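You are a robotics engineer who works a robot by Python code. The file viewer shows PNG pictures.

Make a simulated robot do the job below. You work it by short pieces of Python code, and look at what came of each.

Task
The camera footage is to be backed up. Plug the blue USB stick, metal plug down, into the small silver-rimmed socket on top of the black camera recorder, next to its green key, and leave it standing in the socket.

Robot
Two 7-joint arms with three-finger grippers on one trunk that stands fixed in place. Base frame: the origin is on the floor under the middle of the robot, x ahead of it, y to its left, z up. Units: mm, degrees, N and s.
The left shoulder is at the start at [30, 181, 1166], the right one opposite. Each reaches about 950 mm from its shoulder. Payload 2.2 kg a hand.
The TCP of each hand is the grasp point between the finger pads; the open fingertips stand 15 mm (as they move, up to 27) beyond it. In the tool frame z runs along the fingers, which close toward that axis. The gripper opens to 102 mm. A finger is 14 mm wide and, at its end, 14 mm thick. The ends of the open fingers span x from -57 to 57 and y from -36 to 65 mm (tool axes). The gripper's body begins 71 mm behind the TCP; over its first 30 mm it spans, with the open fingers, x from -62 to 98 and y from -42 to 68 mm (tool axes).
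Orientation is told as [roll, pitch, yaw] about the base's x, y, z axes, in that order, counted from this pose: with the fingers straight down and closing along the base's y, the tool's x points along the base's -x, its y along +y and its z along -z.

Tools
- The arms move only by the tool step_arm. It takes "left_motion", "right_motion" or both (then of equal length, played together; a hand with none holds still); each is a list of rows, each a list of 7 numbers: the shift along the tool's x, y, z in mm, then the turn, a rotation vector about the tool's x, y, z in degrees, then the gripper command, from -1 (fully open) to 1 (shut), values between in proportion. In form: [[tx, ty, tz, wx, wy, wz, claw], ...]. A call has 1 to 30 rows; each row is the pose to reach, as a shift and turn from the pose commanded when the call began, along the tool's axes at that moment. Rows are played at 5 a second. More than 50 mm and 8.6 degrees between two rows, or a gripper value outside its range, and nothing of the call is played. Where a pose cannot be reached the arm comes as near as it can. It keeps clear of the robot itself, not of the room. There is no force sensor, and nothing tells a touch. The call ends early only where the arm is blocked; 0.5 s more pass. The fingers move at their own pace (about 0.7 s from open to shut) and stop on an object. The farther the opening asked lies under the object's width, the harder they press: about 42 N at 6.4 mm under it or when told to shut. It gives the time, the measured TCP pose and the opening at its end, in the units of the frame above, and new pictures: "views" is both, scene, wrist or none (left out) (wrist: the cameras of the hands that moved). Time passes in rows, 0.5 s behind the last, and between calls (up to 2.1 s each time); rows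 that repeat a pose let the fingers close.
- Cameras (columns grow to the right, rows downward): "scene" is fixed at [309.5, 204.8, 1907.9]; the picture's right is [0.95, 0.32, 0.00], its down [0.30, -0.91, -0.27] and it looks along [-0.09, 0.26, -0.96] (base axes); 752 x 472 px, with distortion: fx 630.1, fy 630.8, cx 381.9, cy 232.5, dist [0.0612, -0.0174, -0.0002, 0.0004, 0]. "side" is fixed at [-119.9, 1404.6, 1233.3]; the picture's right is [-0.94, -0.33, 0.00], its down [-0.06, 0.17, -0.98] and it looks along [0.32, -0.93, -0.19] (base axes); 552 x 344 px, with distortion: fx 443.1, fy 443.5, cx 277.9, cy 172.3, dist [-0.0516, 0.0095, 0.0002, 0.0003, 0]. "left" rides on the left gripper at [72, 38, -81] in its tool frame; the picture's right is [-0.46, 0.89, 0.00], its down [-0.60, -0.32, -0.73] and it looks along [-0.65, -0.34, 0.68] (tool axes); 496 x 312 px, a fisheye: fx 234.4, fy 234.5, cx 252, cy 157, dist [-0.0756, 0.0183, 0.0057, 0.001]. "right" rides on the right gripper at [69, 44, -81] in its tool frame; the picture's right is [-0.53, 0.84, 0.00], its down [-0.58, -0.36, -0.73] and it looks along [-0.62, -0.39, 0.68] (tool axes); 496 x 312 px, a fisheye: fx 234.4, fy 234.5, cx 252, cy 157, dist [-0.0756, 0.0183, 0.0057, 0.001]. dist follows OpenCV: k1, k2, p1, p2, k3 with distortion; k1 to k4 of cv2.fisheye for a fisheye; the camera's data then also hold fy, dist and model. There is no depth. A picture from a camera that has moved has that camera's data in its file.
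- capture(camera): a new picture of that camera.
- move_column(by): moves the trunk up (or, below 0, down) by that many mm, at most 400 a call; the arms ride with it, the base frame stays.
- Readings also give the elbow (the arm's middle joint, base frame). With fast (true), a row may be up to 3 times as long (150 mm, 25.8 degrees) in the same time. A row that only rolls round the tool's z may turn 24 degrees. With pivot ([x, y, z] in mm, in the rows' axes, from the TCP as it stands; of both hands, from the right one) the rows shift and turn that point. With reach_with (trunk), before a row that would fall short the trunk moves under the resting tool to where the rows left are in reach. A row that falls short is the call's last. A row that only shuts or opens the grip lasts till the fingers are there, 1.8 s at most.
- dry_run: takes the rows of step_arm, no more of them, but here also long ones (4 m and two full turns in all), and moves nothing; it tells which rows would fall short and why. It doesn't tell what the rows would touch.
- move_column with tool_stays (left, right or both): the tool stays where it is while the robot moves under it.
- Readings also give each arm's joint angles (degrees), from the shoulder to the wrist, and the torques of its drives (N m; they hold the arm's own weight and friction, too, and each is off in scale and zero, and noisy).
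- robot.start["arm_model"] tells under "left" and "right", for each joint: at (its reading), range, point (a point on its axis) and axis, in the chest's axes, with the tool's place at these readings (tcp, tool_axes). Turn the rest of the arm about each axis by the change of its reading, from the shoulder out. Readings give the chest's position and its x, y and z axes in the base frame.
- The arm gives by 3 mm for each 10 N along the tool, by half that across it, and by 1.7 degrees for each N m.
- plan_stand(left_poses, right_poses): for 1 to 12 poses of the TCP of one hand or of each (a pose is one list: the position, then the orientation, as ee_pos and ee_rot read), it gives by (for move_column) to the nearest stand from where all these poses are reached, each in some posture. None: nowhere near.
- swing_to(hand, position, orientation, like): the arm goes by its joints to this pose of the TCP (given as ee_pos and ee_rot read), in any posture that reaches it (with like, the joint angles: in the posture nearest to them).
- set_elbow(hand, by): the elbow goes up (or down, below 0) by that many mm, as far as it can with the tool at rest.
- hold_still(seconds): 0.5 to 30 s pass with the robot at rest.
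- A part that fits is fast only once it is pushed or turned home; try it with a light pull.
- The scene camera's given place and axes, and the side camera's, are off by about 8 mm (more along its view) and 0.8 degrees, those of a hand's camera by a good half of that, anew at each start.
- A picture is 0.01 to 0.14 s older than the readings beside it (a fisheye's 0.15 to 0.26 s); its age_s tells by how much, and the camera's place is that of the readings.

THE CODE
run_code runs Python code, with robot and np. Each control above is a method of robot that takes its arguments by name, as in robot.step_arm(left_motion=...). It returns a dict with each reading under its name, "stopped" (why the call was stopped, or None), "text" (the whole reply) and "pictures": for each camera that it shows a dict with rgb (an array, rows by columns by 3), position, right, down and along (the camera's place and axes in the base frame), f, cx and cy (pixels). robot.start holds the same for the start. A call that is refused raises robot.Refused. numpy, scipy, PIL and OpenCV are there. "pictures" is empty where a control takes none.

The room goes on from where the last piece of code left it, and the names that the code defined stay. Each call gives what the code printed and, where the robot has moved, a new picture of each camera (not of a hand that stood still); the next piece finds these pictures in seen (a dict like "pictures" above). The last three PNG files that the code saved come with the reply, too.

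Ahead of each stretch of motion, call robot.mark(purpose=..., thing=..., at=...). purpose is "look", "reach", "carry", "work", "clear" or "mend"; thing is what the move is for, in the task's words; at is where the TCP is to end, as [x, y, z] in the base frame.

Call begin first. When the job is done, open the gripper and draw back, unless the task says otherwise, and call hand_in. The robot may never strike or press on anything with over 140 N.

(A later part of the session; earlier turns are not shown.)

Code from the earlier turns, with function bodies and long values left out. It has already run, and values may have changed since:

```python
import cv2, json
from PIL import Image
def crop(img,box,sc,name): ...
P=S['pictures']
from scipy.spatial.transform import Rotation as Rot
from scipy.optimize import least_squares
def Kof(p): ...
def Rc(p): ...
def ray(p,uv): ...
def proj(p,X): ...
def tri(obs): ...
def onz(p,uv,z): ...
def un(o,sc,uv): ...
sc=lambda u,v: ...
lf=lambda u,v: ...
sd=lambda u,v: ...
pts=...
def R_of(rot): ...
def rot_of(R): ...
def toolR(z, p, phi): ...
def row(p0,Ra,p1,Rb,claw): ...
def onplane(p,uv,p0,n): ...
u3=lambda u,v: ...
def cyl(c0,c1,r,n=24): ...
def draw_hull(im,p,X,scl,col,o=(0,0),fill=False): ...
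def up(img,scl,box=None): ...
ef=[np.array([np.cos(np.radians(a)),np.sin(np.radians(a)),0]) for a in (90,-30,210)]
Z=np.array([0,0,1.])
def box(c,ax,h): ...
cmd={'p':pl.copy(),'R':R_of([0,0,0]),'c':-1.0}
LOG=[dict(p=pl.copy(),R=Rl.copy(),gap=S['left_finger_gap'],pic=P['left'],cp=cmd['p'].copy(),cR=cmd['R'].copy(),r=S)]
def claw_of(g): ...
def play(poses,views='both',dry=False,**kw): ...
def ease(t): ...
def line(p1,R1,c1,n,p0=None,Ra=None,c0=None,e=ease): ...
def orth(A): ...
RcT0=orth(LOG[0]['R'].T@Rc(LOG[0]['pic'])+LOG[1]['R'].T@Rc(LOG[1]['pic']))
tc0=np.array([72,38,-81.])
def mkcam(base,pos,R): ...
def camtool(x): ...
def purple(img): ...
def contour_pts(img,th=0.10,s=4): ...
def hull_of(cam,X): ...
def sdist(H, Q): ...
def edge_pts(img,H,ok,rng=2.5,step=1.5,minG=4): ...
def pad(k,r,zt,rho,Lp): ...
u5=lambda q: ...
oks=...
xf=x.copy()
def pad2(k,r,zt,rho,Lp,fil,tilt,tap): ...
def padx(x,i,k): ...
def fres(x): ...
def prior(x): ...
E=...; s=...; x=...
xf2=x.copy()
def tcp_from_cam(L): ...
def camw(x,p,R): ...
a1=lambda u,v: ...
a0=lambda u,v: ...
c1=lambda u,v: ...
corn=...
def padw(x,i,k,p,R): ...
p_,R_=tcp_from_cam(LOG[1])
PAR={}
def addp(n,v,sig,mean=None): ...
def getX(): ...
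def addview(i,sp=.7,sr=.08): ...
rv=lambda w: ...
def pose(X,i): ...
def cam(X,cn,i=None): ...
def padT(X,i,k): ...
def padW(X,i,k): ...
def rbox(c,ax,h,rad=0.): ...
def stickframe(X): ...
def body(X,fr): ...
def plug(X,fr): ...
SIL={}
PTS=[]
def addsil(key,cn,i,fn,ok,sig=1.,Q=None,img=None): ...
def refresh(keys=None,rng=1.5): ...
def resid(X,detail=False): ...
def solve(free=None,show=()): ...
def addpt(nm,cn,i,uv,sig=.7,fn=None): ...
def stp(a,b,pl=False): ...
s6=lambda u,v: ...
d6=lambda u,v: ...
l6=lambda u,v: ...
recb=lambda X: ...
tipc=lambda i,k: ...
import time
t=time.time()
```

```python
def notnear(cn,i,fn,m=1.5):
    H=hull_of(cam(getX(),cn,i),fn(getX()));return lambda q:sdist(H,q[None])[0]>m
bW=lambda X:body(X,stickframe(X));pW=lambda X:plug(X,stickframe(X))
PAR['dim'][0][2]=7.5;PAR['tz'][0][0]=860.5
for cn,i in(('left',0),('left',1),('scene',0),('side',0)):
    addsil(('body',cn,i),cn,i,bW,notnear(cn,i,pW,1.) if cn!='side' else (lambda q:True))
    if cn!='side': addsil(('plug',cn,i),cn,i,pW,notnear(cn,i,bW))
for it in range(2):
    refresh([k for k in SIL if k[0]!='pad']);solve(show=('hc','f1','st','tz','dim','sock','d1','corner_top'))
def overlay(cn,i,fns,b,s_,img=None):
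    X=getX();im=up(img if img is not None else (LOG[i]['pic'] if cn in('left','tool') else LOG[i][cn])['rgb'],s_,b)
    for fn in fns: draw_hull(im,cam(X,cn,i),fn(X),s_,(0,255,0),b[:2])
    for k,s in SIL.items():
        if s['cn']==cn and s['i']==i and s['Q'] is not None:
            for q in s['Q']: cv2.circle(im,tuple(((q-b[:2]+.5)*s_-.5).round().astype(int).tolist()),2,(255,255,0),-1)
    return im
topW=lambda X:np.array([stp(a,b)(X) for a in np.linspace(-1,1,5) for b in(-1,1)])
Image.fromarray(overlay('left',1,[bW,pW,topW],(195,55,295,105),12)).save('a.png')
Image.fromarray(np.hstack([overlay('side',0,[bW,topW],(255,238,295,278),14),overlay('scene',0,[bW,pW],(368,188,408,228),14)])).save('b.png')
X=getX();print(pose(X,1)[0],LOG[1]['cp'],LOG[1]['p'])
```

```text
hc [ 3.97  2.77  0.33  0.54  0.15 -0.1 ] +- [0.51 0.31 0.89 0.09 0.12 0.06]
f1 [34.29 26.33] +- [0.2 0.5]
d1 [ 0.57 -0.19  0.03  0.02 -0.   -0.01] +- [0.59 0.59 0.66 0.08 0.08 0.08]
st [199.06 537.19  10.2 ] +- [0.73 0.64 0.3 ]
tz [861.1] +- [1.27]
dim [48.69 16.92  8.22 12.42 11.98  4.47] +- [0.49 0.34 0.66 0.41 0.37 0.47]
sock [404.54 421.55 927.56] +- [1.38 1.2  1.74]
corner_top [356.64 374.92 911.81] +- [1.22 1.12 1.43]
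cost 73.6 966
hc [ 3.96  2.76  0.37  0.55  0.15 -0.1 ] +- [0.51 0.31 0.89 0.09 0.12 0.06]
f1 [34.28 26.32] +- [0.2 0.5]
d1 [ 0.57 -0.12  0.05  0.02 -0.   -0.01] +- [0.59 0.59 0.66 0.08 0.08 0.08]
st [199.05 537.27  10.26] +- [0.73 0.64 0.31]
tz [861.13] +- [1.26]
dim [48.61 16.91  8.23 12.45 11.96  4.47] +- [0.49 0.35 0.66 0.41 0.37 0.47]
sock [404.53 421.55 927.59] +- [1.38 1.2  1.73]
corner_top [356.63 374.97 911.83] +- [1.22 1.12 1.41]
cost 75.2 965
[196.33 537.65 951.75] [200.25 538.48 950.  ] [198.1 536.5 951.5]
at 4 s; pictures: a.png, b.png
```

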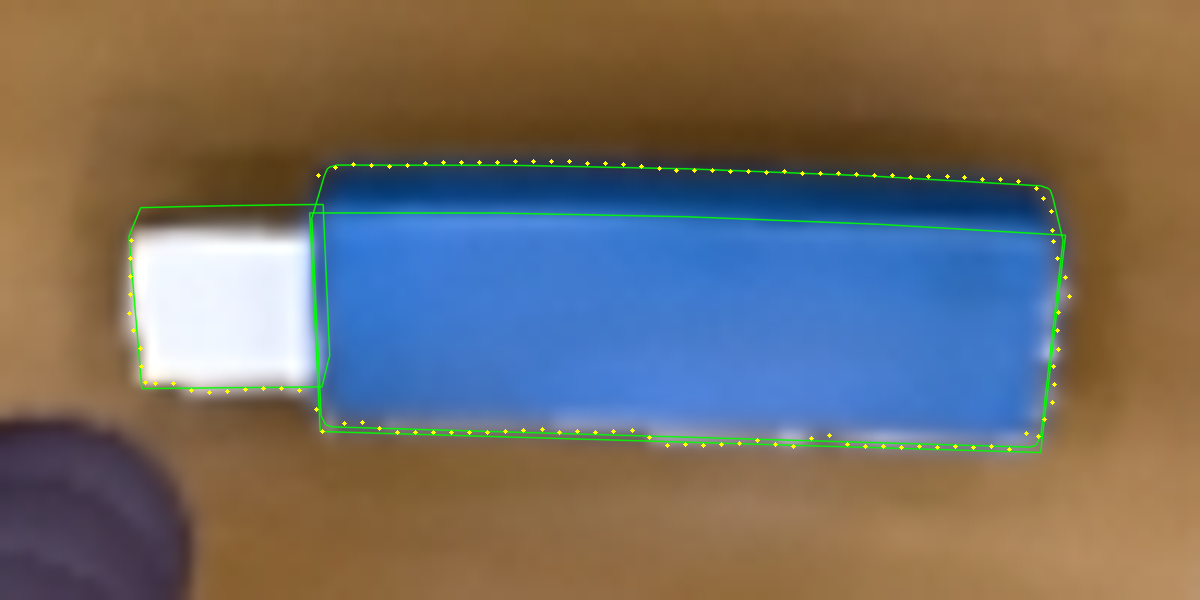

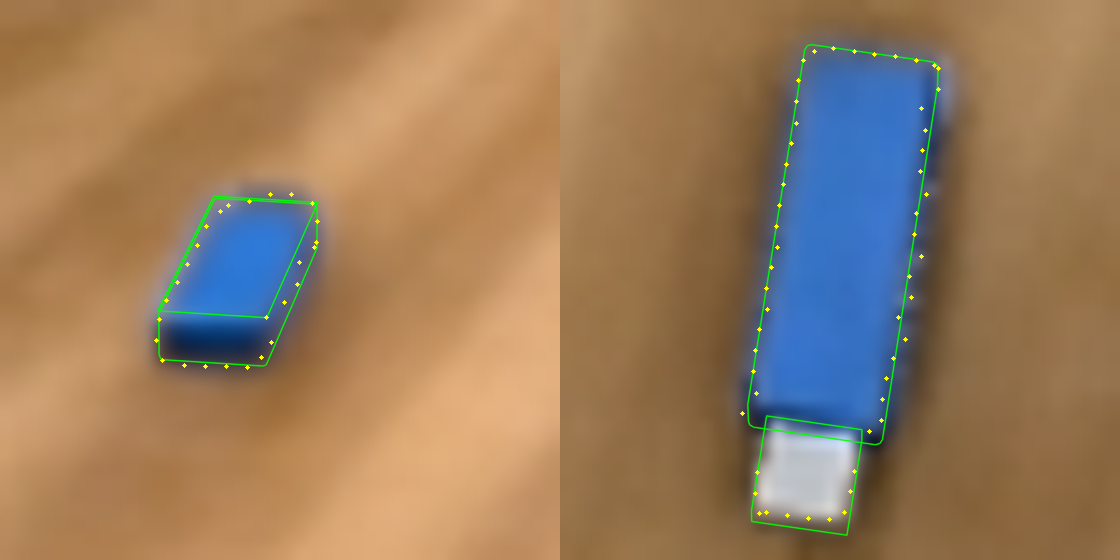

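```python
X=getX();c_,ax_=stickframe(X)
Rg=toolR([0,0,-1],ax_[0],300);wdir=Rg@ef[2]
off=pose(X,1)[0]-LOG[1]['cp']
tgt=c_-wdir*6.0-ax_[0]*2.0;tgt[2]=892.5
print(tgt,off)
robot.mark(purpose='reach',thing='blue USB stick',at=[float(tgt[0]),float(tgt[1]),889.])
r=play(line(tgt-off,Rg,claw_of(48),6))
def settle_pics(i=-1):
    for cn in('left','scene','side'):
        p=robot.capture(camera=cn)['pictures'][cn];LOG[i]['pic' if cn=='left' else cn]=p
settle_pics();i=len(LOG)-1;addview(i);print(LOG[i]['pe'],LOG[i]['pe']-LOG[i]['cp'])
g=LOG[i]['gap'];addp('f%d'%i,[g/2+7.4,26.7],[.7,.5])
pads=lambda i:[(lambda X,k=k:padW(X,i,k)) for k in range(3)]
Image.fromarray(overlay('left',i,[bW,pW,topW]+pads(i),(170,70,330,190),8)).save('a.png')
Image.fromarray(overlay('side',i,[bW,topW]+pads(i),(245,220,305,280),14)).save('b.png')
```

```text
[192.79 538.17 892.5 ] [-3.92 -0.83  1.75]
stopped None | pos [195.8 537.4 892.5] err [-0.92 -1.6   1.75] roterr [0.15 0.13 0.14] gap 61.4
 joints [64.9, -2.8, 37.6, 104.5, -21.5, 23.7, -6.0] tq [-2.28, -16.02, -17.08, -6.35, 0.04, 0.02, 0.1] elbow [86.3, 401.2, 1424.4] chest [2.9, 1.9, 1164.4]
[194.82 537.39 891.44] [-1.89 -1.61  0.69]
at 7 s; pictures: scene, left, side, a.png, b.png
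```

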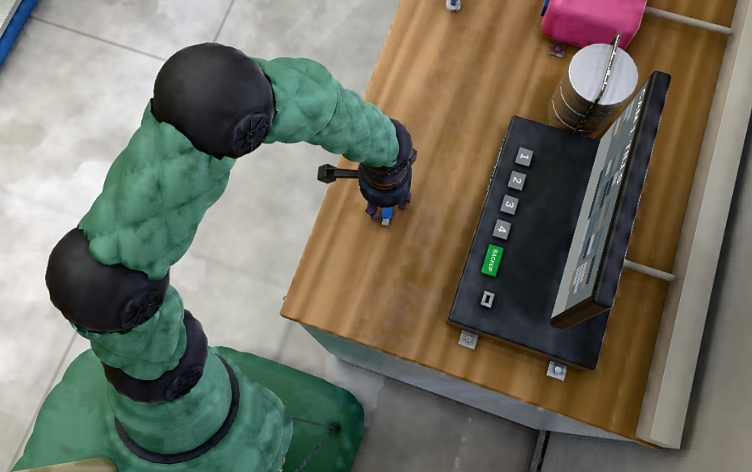

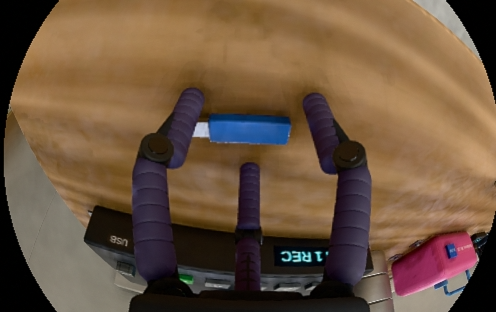

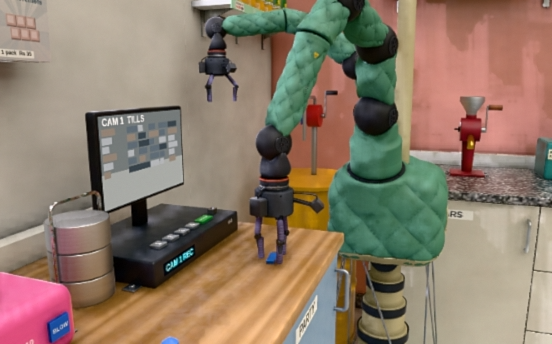

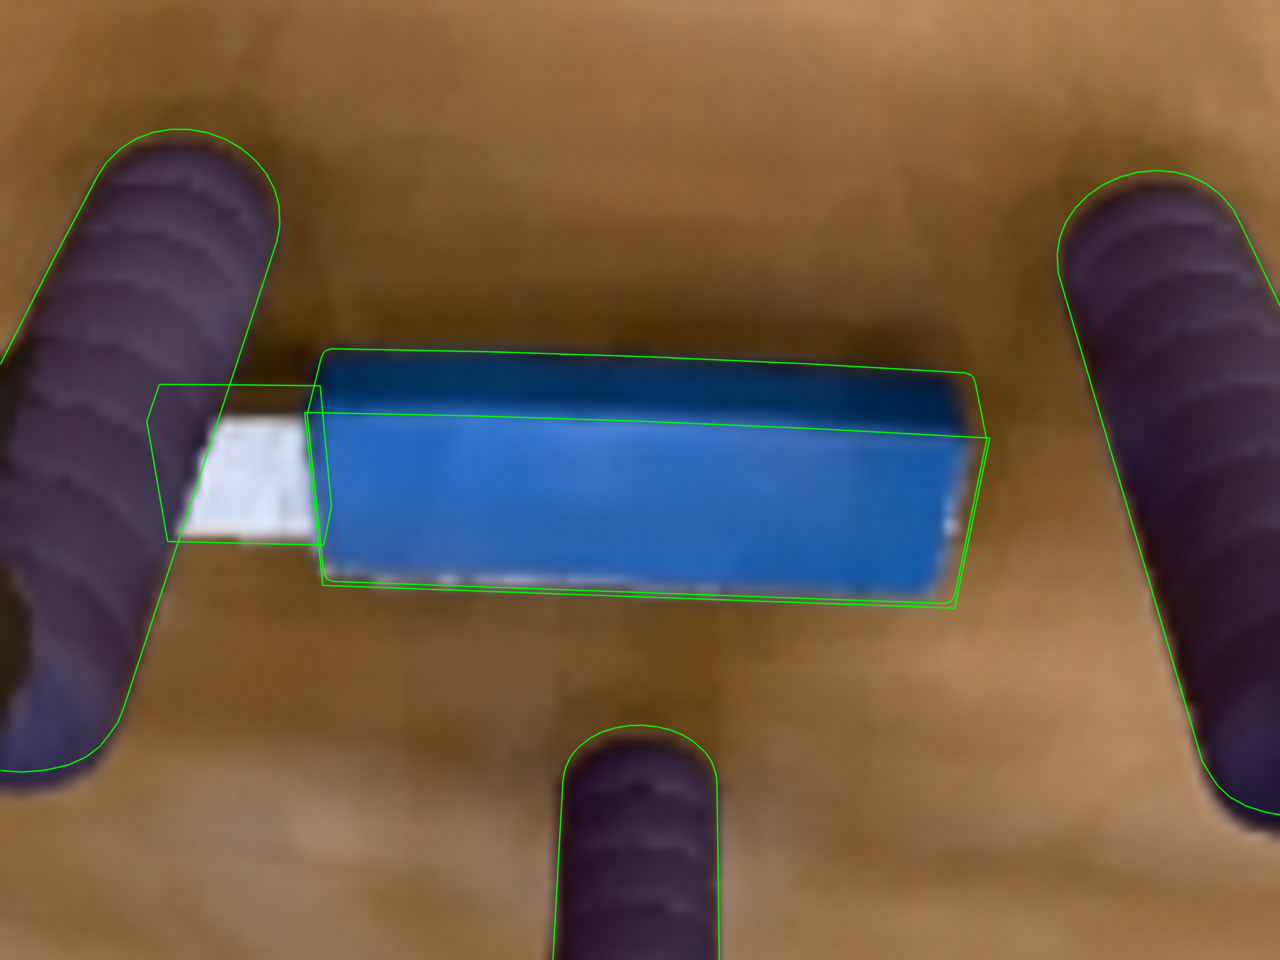

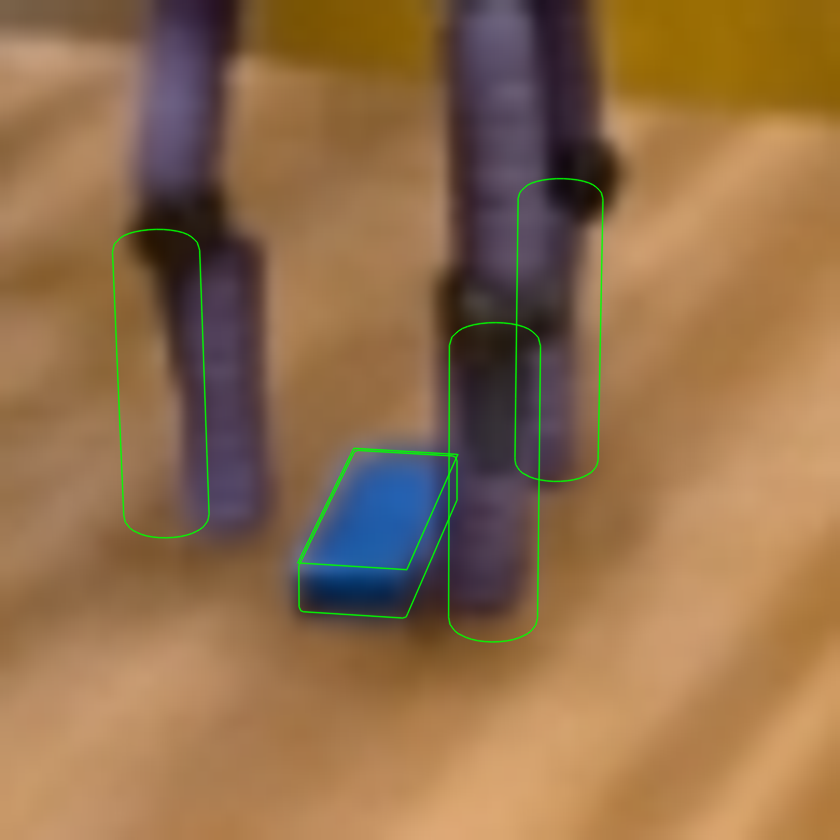

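```python
old=LOG[2]['pic'];settle_pics();print(old['position'],LOG[2]['pic']['position'])
addview(2);addp('f2',[30.5,26.7],[2,.5])
def padok(i,k):
    X=getX();f=X['f%d'%i];c=cam(X,'tool')
    if k==2:
        v=proj(c,ef[k]*f[0]+Z*(f[1]-32))[0][1];return lambda q:q[1]<v
    a=proj(c,ef[k]*f[0]+Z*f[1])[0];b=proj(c,ef[k]*f[0]+Z*(f[1]-46))[0];m=proj(c,ef[k]*f[0]+Z*(f[1]-12))[0]
    n=np.array([(b-a)[1],-(b-a)[0]]);n/=np.linalg.norm(n);n*=np.sign(n[0]*(250-a[0]))
    return lambda q:q[1]<m[1] or (q-a)@n>5
def addpads(i,ks=(0,1,2),extra=lambda q:True):
    for k in ks:
        ok=padok(i,k);addsil(('pad',i,k),'tool',i,lambda X,i=i,k=k:padT(X,i,k),lambda q,ok=ok:ok(q) and extra(q))
addpads(2);kk=[('pad',2,k) for k in range(3)]
for it in range(2): refresh(kk,3);solve(['f2'],'all')
addsil(('body','left',2),'left',2,bW,notnear('left',2,pW,1.));refresh([('body','left',2)],3);solve(['d2','st','tz','dim'])
refresh([k for k in SIL if k[0]!='pad']+kk);names,sz,cov=solve(show='all')
Image.fromarray(overlay('left',2,[bW,pW,topW]+pads(2),(170,70,330,190),8)).save('a.png')
Image.fromarray(overlay('side',2,[bW,topW]+pads(2),(245,220,305,280),14)).save('b.png')
X=getX();p_,R_=pose(X,2);c_,ax_=stickframe(X);print(p_,'stick in tool p,w,z',np.array(ax_)@(c_-p_),'tip clearance',p_[2]-X['f2'][1]-X['tz'][0])
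```

```text
[115.6 519.8 972.7] [115.6 519.8 972.7]
f2 [30.61 25.92] +- [0.07 0.18]
cost 204.5 1057
f2 [30.59 25.68] +- [0.07 0.17]
cost 199.6 1055
cost 208.0 1200
hc [ 4.18  2.87  0.7   0.54  0.14 -0.11] +- [0.5  0.3  0.79 0.09 0.11 0.06]
fg [ 6.7  47.04  1.67  1.27  0.06] +- [0.06 0.95 0.71 0.18 0.12]
f0 [57.31 15.31] +- [0.33 0.37]
f1 [34.4  26.93] +- [0.2  0.37]
scene [ 1.2   4.53  7.16 -0.34  0.39  0.57] +- [2.77 3.35 3.37 0.17 0.15 0.17]
side [ 0.91 -5.58  0.3   0.35  0.09  0.3 ] +- [2.73 3.72 2.98 0.19 0.17 0.18]
d0 [-0.35 -0.   -0.06  0.03  0.04 -0.01] +- [0.57 0.56 0.64 0.07 0.07 0.08]
d1 [ 0.98 -0.37 -0.42  0.02 -0.01 -0.01] +- [0.49 0.47 0.55 0.08 0.08 0.08]
st [199.49 537.12  10.18] +- [0.64 0.48 0.24]
tz [859.72] +- [1.04]
dim [48.41 16.78  8.37 12.65 11.98  4.5 ] +- [0.4  0.31 0.45 0.34 0.37 0.47]
sock [405.47 421.1  926.42] +- [1.31 1.12 1.61]
green [395.06 485.64 920.17] +- [1.27 1.04 1.58]
k4 [394.81 540.19 920.99] +- [1.24 0.81 1.24]
k3 [394.95 585.38 920.63] +- [1.26 1.   1.49]
k2 [395.13 629.8  919.9 ] +- [1.28 1.03 1.48]
corner_top [357.51 374.35 910.63] +- [1.15 0.99 1.29]
d2 [-0.61  0.37  0.44  0.01  0.    0.  ] +- [0.54 0.48 0.59 0.08 0.08 0.08]
f2 [30.77 26.1 ] +- [0.19 0.36]
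cost 113.8 1220
[194.22 537.76 891.88] stick in tool p,w,z [  1.56   5.08 -27.98] tip clearance 6.05790764531514
at 7 s; pictures: a.png, b.png
```

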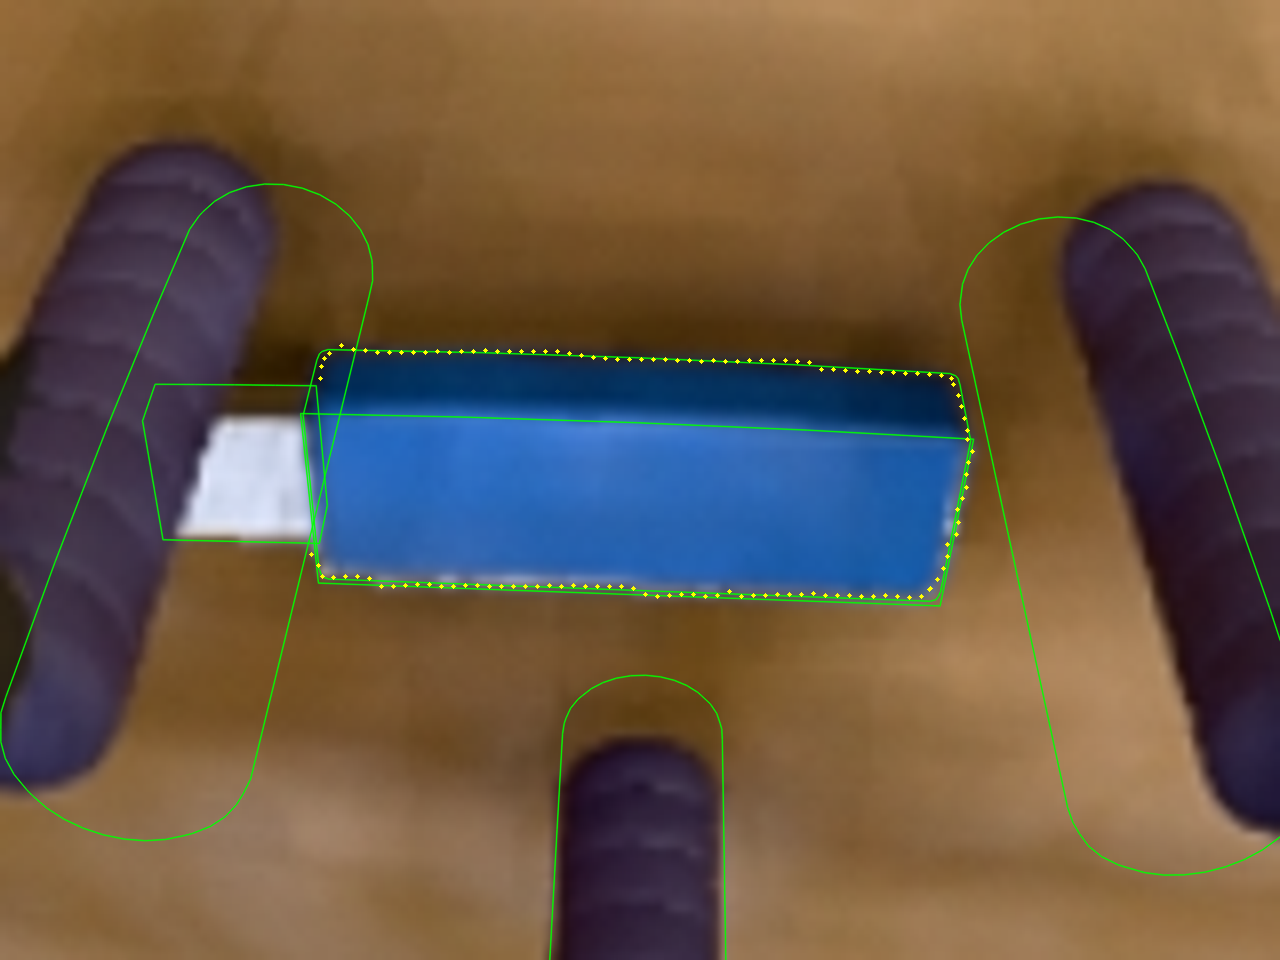

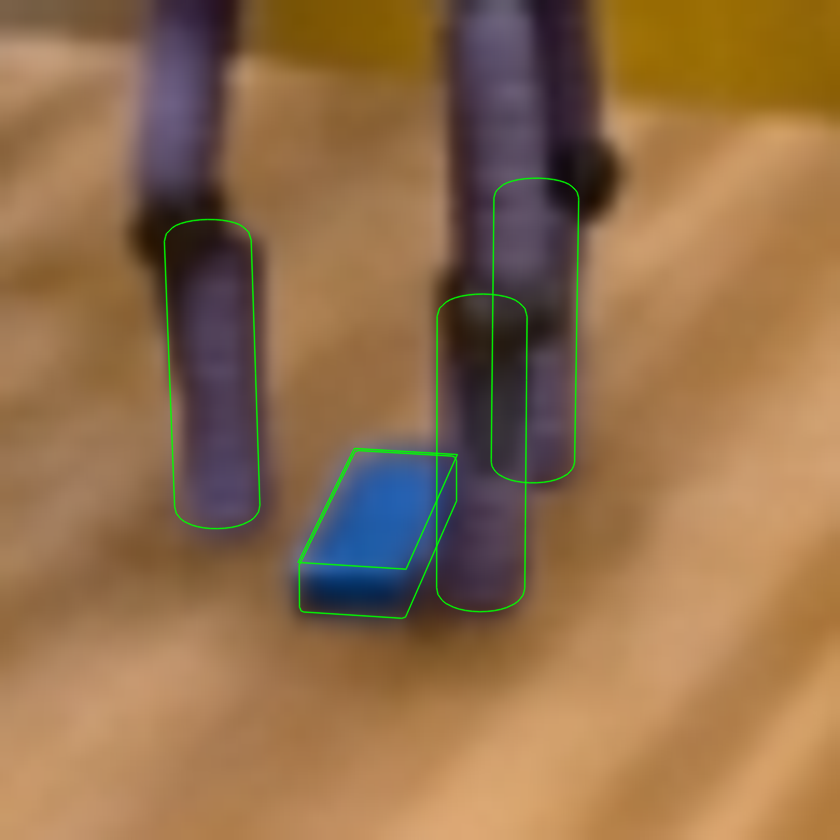

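```python
r=robot.capture(camera='left');print({k:v for k,v in r.items() if k!='pictures'},r['pictures']['left']['age_s'],np.abs(r['pictures']['left']['rgb'].astype(int)-old['rgb']).mean())
print([LOG[2][c]['age_s'] for c in('pic','side','scene')])
LOG[2]['pic']=r['pictures']['left']
addp('f2',[38.2,25.2],[2,2]);addpads(2)
for it in range(2): refresh(kk,3);solve(['f2'],'all')
refresh();solve();refresh();names,sz,cov=solve(show=('hc','fg','f0','f1','f2','st','tz','dim','sock','d2'))
Image.fromarray(overlay('left',2,[bW,pW,topW]+pads(2),(170,70,330,190),8)).save('a.png')
X=getX();p_,R_=pose(X,2);c_,ax_=stickframe(X);print(p_,'stick rel. TCP p,w,z',np.array(ax_)@(c_-p_),'tcp over table',p_[2]-X['tz'][0])
```

```text
{'stopped': None, 'text': 'taken', 'taken': ''} 0.198 2.2827513268541493
[0.198, 0.024, 0.024]
f2 [38.25 25.94] +- [0.04 0.12]
cost 90.3 1272
f2 [38.26 25.96] +- [0.04 0.12]
cost 89.8 1271
cost 84.1 1337
hc [ 4.23  2.93  0.07  0.56  0.15 -0.1 ] +- [0.49 0.29 0.82 0.08 0.1  0.05]
fg [ 6.74 47.1   1.67  1.44  0.08] +- [0.06 0.88 0.65 0.17 0.12]
f0 [57.32 14.71] +- [0.32 0.48]
f1 [34.39 26.34] +- [0.19 0.48]
st [199.36 537.09  10.2 ] +- [0.61 0.48 0.23]
tz [860.47] +- [1.07]
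dim [48.39 16.79  8.35 12.67 11.96  4.49] +- [0.4  0.31 0.45 0.35 0.37 0.47]
sock [405.39 421.03 927.08] +- [1.31 1.11 1.64]
d2 [-0.61  0.37  0.46  0.01  0.   -0.  ] +- [0.54 0.48 0.59 0.08 0.08 0.08]
f2 [38.25 25.37] +- [0.22 0.49]
cost 86.2 1339
[194.21 537.76 891.9 ] stick rel. TCP p,w,z [  1.57   4.95 -27.25] tcp over table 31.42869346298346
at 7 s; pictures: a.png
```

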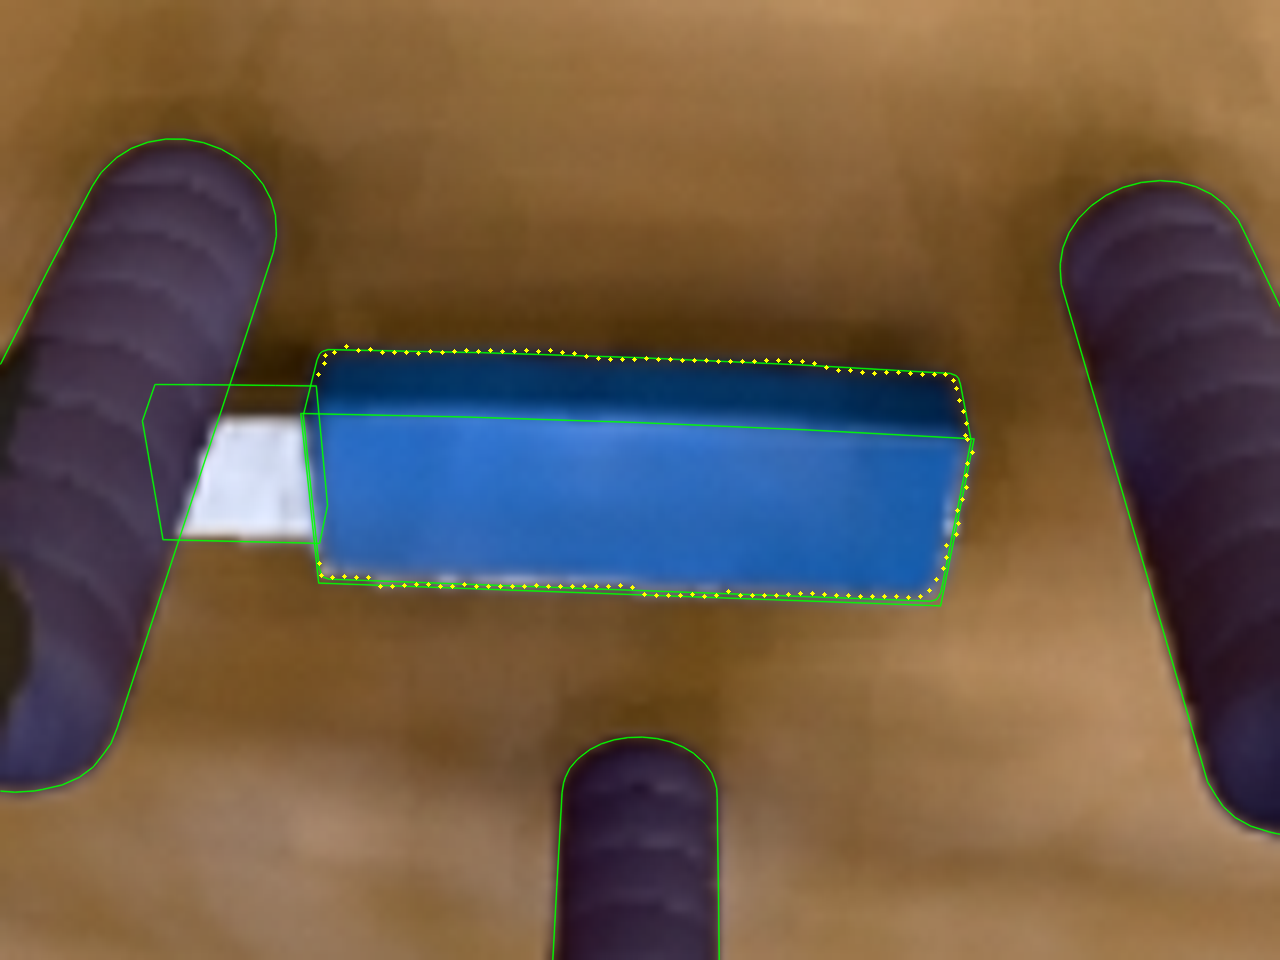

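```python
pc=cmd['p']-ax_[1]*0.7-ax_[0]*0.4+np.array([0,0,-3.7]);c0=cmd['c']
robot.mark(purpose='reach',thing='blue USB stick',at=[193.6,538.0,888.2])
r=play([(pc,Rg,c0),(pc,Rg,1.0),(pc,Rg,1.0)])
settle_pics();i=len(LOG)-1;addview(i);print(i,LOG[i]['pe'],LOG[i]['pe']-LOG[i]['cp'])
g=LOG[i]['gap'];addp('f%d'%i,[g/2+7.5,26.7],[2,1])
Image.fromarray(overlay('left',i,[bW,pW,topW]+pads(i),(170,70,330,190),8)).save('a.png')
Image.fromarray(overlay('side',i,[bW,topW]+pads(i),(245,220,305,280),14)).save('b.png')
```

```text
stopped None | pos [194.9 538.1 890.2] err [-1.06 -1.17  3.15] roterr [0.01 0.14 0.14] gap 24.2
 joints [65.0, -2.4, 37.6, 104.3, -21.3, 23.6, -6.3] tq [-1.72, -14.54, -16.03, -5.5, 0.02, 0.02, 0.06] elbow [85.4, 401.8, 1422.1] chest [2.9, 1.6, 1164.4]
3 [194.25 537.95 891.2 ] [-1.71 -1.32  4.14]
at 8 s; pictures: scene, left, side, a.png, b.png
```

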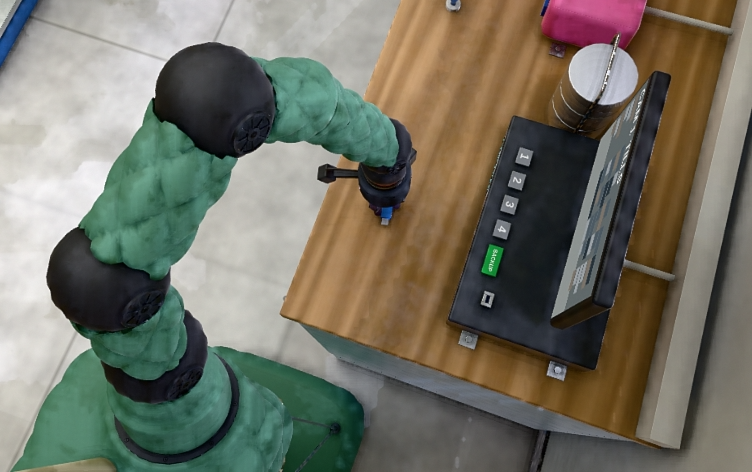

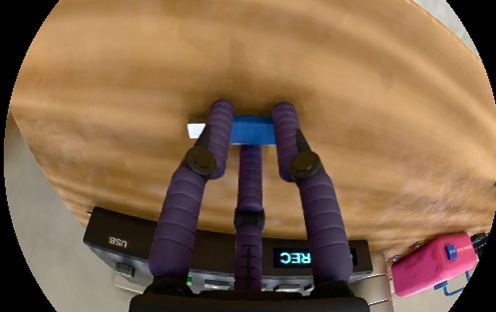

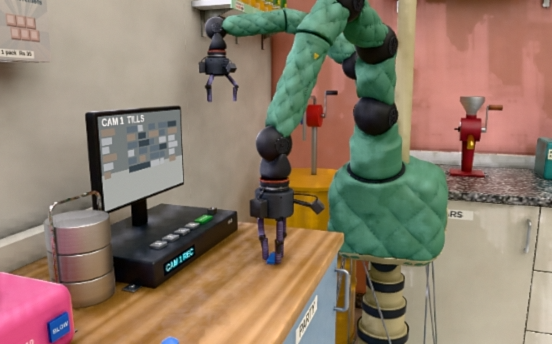

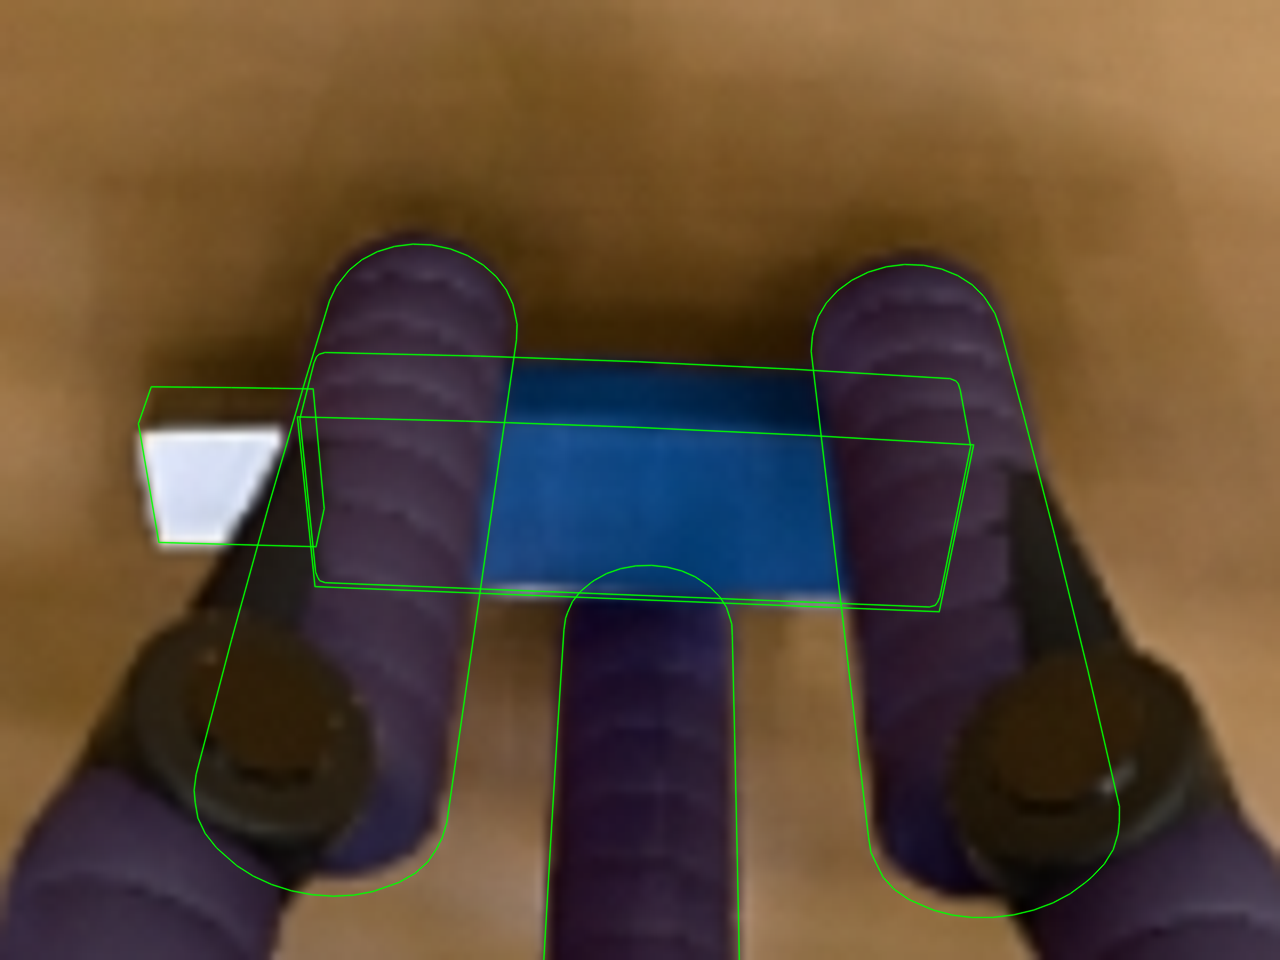

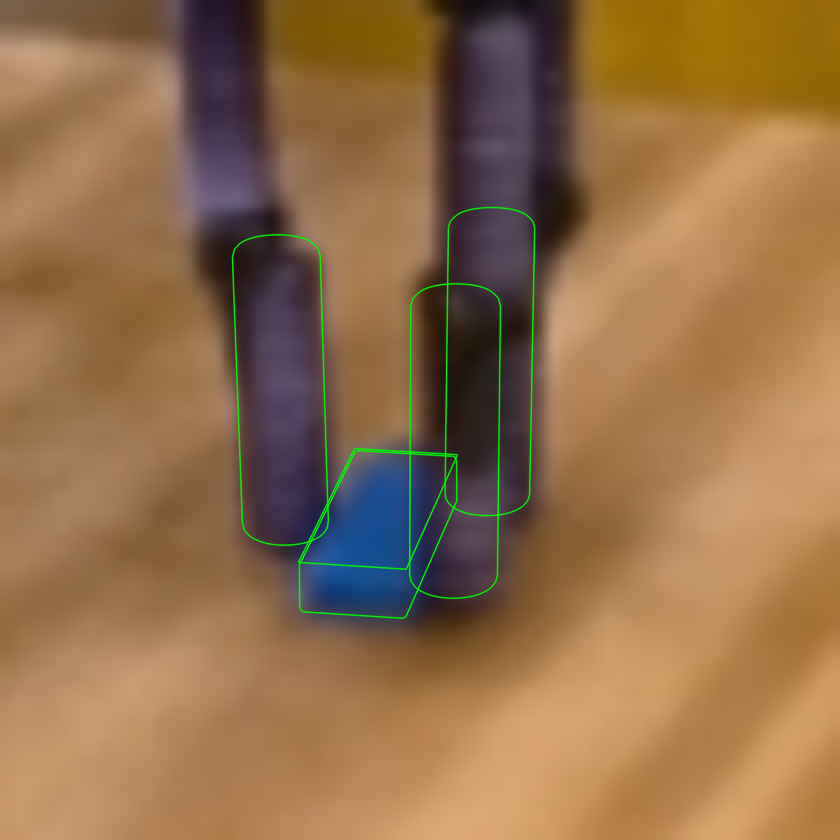

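```python
pT=np.array([np.cos(np.radians(300)),np.sin(np.radians(300)),0]);wT=ef[2]
X=getX();p_,R_=pose(X,3);c_,ax_=stickframe(X);cT=R_.T@(c_-p_);print('stick in tool',cT@pT,cT@wT,cT[2])
q=[onz(cam(X,'scene'),un((470,282),24,u),927) for u in((345,200),(595,288),(500,628),(250,533))];print(np.array(q))
Ri=toolR([1,0,0],[0,0,-1],300)
tipT=pT*(1.6+36.5)+wT*5.2+Z*26.5
sock=X['sock'].copy()
hover=sock+[0,0,22]-Ri@tipT;print(hover)
off=np.array([-1.9,-1.0,0.7])
def trap(n,a=3):
    v=np.minimum(np.minimum((np.arange(n)+.7)/a,(n-np.arange(n)-.3)/a),1);return np.cumsum(v)/v.sum()
def bez(Ps,s):
    Ps=[np.array(p,float) for p in Ps]
    while len(Ps)>1: Ps=[a+(b-a)*s for a,b in zip(Ps[:-1],Ps[1:])]
    return Ps[0]
p0=cmd['p'].copy();R0_=cmd['R'].copy();w=Rot.from_matrix(R0_.T@Ri).as_rotvec();print(np.degrees(np.linalg.norm(w)))
pe=hover-off
def path(s):
    u=np.clip((s-.08)/.92,0,1)
    return bez([p0,p0+[0,0,150],pe+[-70,20,70],pe],s),R0_@Rot.from_rotvec(w*u).as_matrix(),1.0
hand=np.vstack([cyl([0,0,-71],[0,0,-135],48),cyl([0,0,-135],[0,0,-270],48),box([80,42,-90],np.eye(3),[22,24,22]),box([-52,0,-100],np.eye(3),[12,22,25]),box(tipT-pT*30,[pT,wT,Z],[30,8.5,4])]+[cyl(e*20+Z*28,e*20-Z*20,7) for e in ef]+[cyl(e*27-Z*20,e*27-Z*70,9) for e in ef])
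def clear(p,R):
    W=hand@R.T+p+off
    def dbox(lo,hi): return np.linalg.norm(np.maximum(np.maximum(np.array(lo)-W,W-np.array(hi)),0),axis=1).min()
    return np.array([W[:,2].min()-861,dbox((357,374,860),(600,740,921)),dbox((480,380,900),(560,740,1250))])
for s in np.linspace(0,1,11):
    p,R,_=path(s);print(round(s,1),p,R[:,2],clear(p,R))
print(play([path(s) for s in trap(20)],dry=True)['text'])
ims=[]
for s in(.7,.8,.9,1):
    p,R,_=path(s);c=camw(X['hc'],p+off,R);print(s,c['position']-sock,proj(c,sock),proj(c,X['green']),proj(c,X['corner_top']))
```

```text
stick in tool 1.7612024565677118 4.9017977241323605 26.550060042815772
[[395.86 432.74 927.  ]
 [413.   432.45 927.  ]
 [413.39 408.84 927.  ]
 [396.22 409.52 927.  ]]
[378.89 426.23 987.18]
126.09263252484996
0.0 [195.96 539.27 887.05] [ 0.  0. -1.] [ -3.75 108.26 222.89]
0.1 [199.24 536.67 928.18] [ 0.02  0.03 -1.  ] [ 36.36 127.79 220.8 ]
0.2 [208.46 529.54 961.71] [ 0.16  0.16 -0.97] [ 65.11 120.76 220.02]
0.3 [222.65 518.85 987.91] [ 0.31  0.26 -0.91] [ 87.19 113.31 218.  ]
0.4 [ 240.86  505.59 1007.01] [ 0.46  0.34 -0.82] [103.09 109.19 204.64]
0.5 [ 262.12  490.75 1019.27] [ 0.6   0.37 -0.71] [113.24  97.39 182.14]
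0.6 [ 285.49  475.31 1024.92] [ 0.73  0.37 -0.57] [118.    82.82 158.55]
0.7 [ 309.99  460.25 1024.22] [ 0.84  0.32 -0.43] [117.68  66.94 134.29]
0.8 [ 334.68  446.56 1017.42] [ 0.93  0.25 -0.28] [112.49  52.66 110.34]
0.9 [ 358.6   435.23 1004.75] [ 0.98  0.14 -0.13] [102.59  42.59  88.84]
1.0 [380.79 427.23 986.48] [ 1.  0. -0.] [78.41 28.08 70.61]
every row is in reach
0.7 [-207.54   81.39  102.04] [[175.87 104.95]] [[195.5   45.45]] [[122.33 144.2 ]]
0.8 [-175.58   83.1    89.65] [[163.93 100.02]] [[170.89  29.43]] [[114.72 159.04]]
0.9 [-141.7    86.48   74.65] [[154.9  107.45]] [[142.73  26.45]] [[116.65 187.9 ]]
1 [-107.43   91.68   57.44] [[157.6  128.16]] [[117.72  41.6 ]] [[138.38 226.39]]
at 8 s; pictures: scene, side
```

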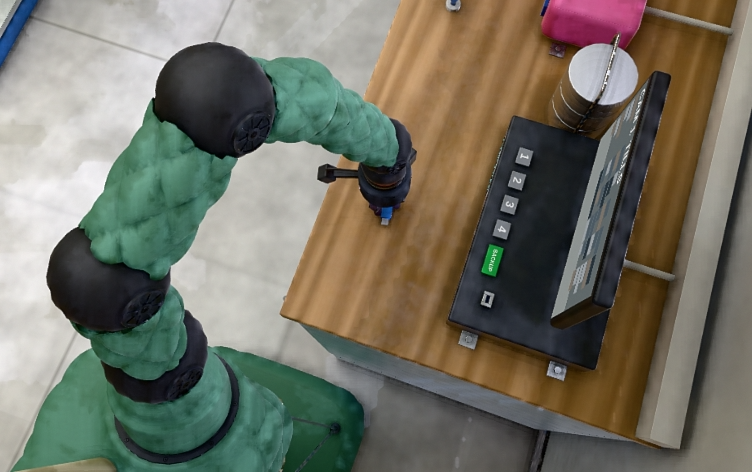

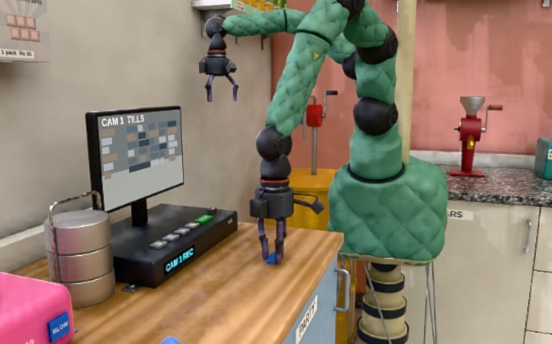

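```python
robot.mark(purpose='carry',thing='blue USB stick',at=[float(v) for v in hover])
ps=[path(s*.76) for s in trap(15)]
r=play(ps+ps[-1:])
settle_pics();i=len(LOG)-1;addview(i);print(i,LOG[i]['pe'],LOG[i]['pe']-LOG[i]['cp'])
addp('f%d'%i,[20.3,27.5],[2,1.5])
addp('hs',[1.7,5.2,26.5,0,0,0],[2,1,2,3,1.5,2])
def heldT(X,n='hs'):
    h=X[n];A=np.array([pT,wT,Z]);c=h[:3]@A;return c,list(A@rv(h[3:]@A).T)
def heldW(X,i,n='hs'):
    p,R=pose(X,i);c,ax=heldT(X,n);return p+R@c,[R@a for a in ax]
addp('sk',[23.3,17.2,15,0],[2,2,4,2]) # rim length, width, height, yaw
def sockax(X): a=np.radians(X['sk'][3]);return [np.array([-np.sin(a),np.cos(a),0]),np.array([np.cos(a),np.sin(a),0]),Z]
sockW=lambda X:rbox(X['sock']-Z*X['sk'][2]/2,sockax(X),X['sk'][:3]/2)
sockTop=lambda X:rbox(X['sock'],sockax(X),[X['sk'][0]/2,X['sk'][1]/2,0])
Image.fromarray(overlay('left',i,[lambda X:body(X,heldW(X,i)),lambda X:plug(X,heldW(X,i)),sockTop]+pads(i),(140,70,320,190),8)).save('a.png')
Image.fromarray(up(LOG[i]['pic']['rgb'],6,(90,0,290,180))).save('b.png')
```

```text
stopped None | pos [ 322.7  450.9 1022.7] err [-2.15 -0.91  1.84] roterr [-0.3   0.    0.04] gap 24.2
 joints [68.0, -15.8, 46.7, 129.5, -50.2, -64.2, -46.8] tq [-2.18, -10.32, -13.88, -3.48, 0.0, -1.41, 0.0] elbow [58.6, 358.6, 1441.8] chest [2.8, 1.5, 1164.6]
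4 [ 321.93  451.55 1020.27] [-2.92 -0.26 -0.59]
at 13 s; pictures: scene, left, side, a.png, b.png
```

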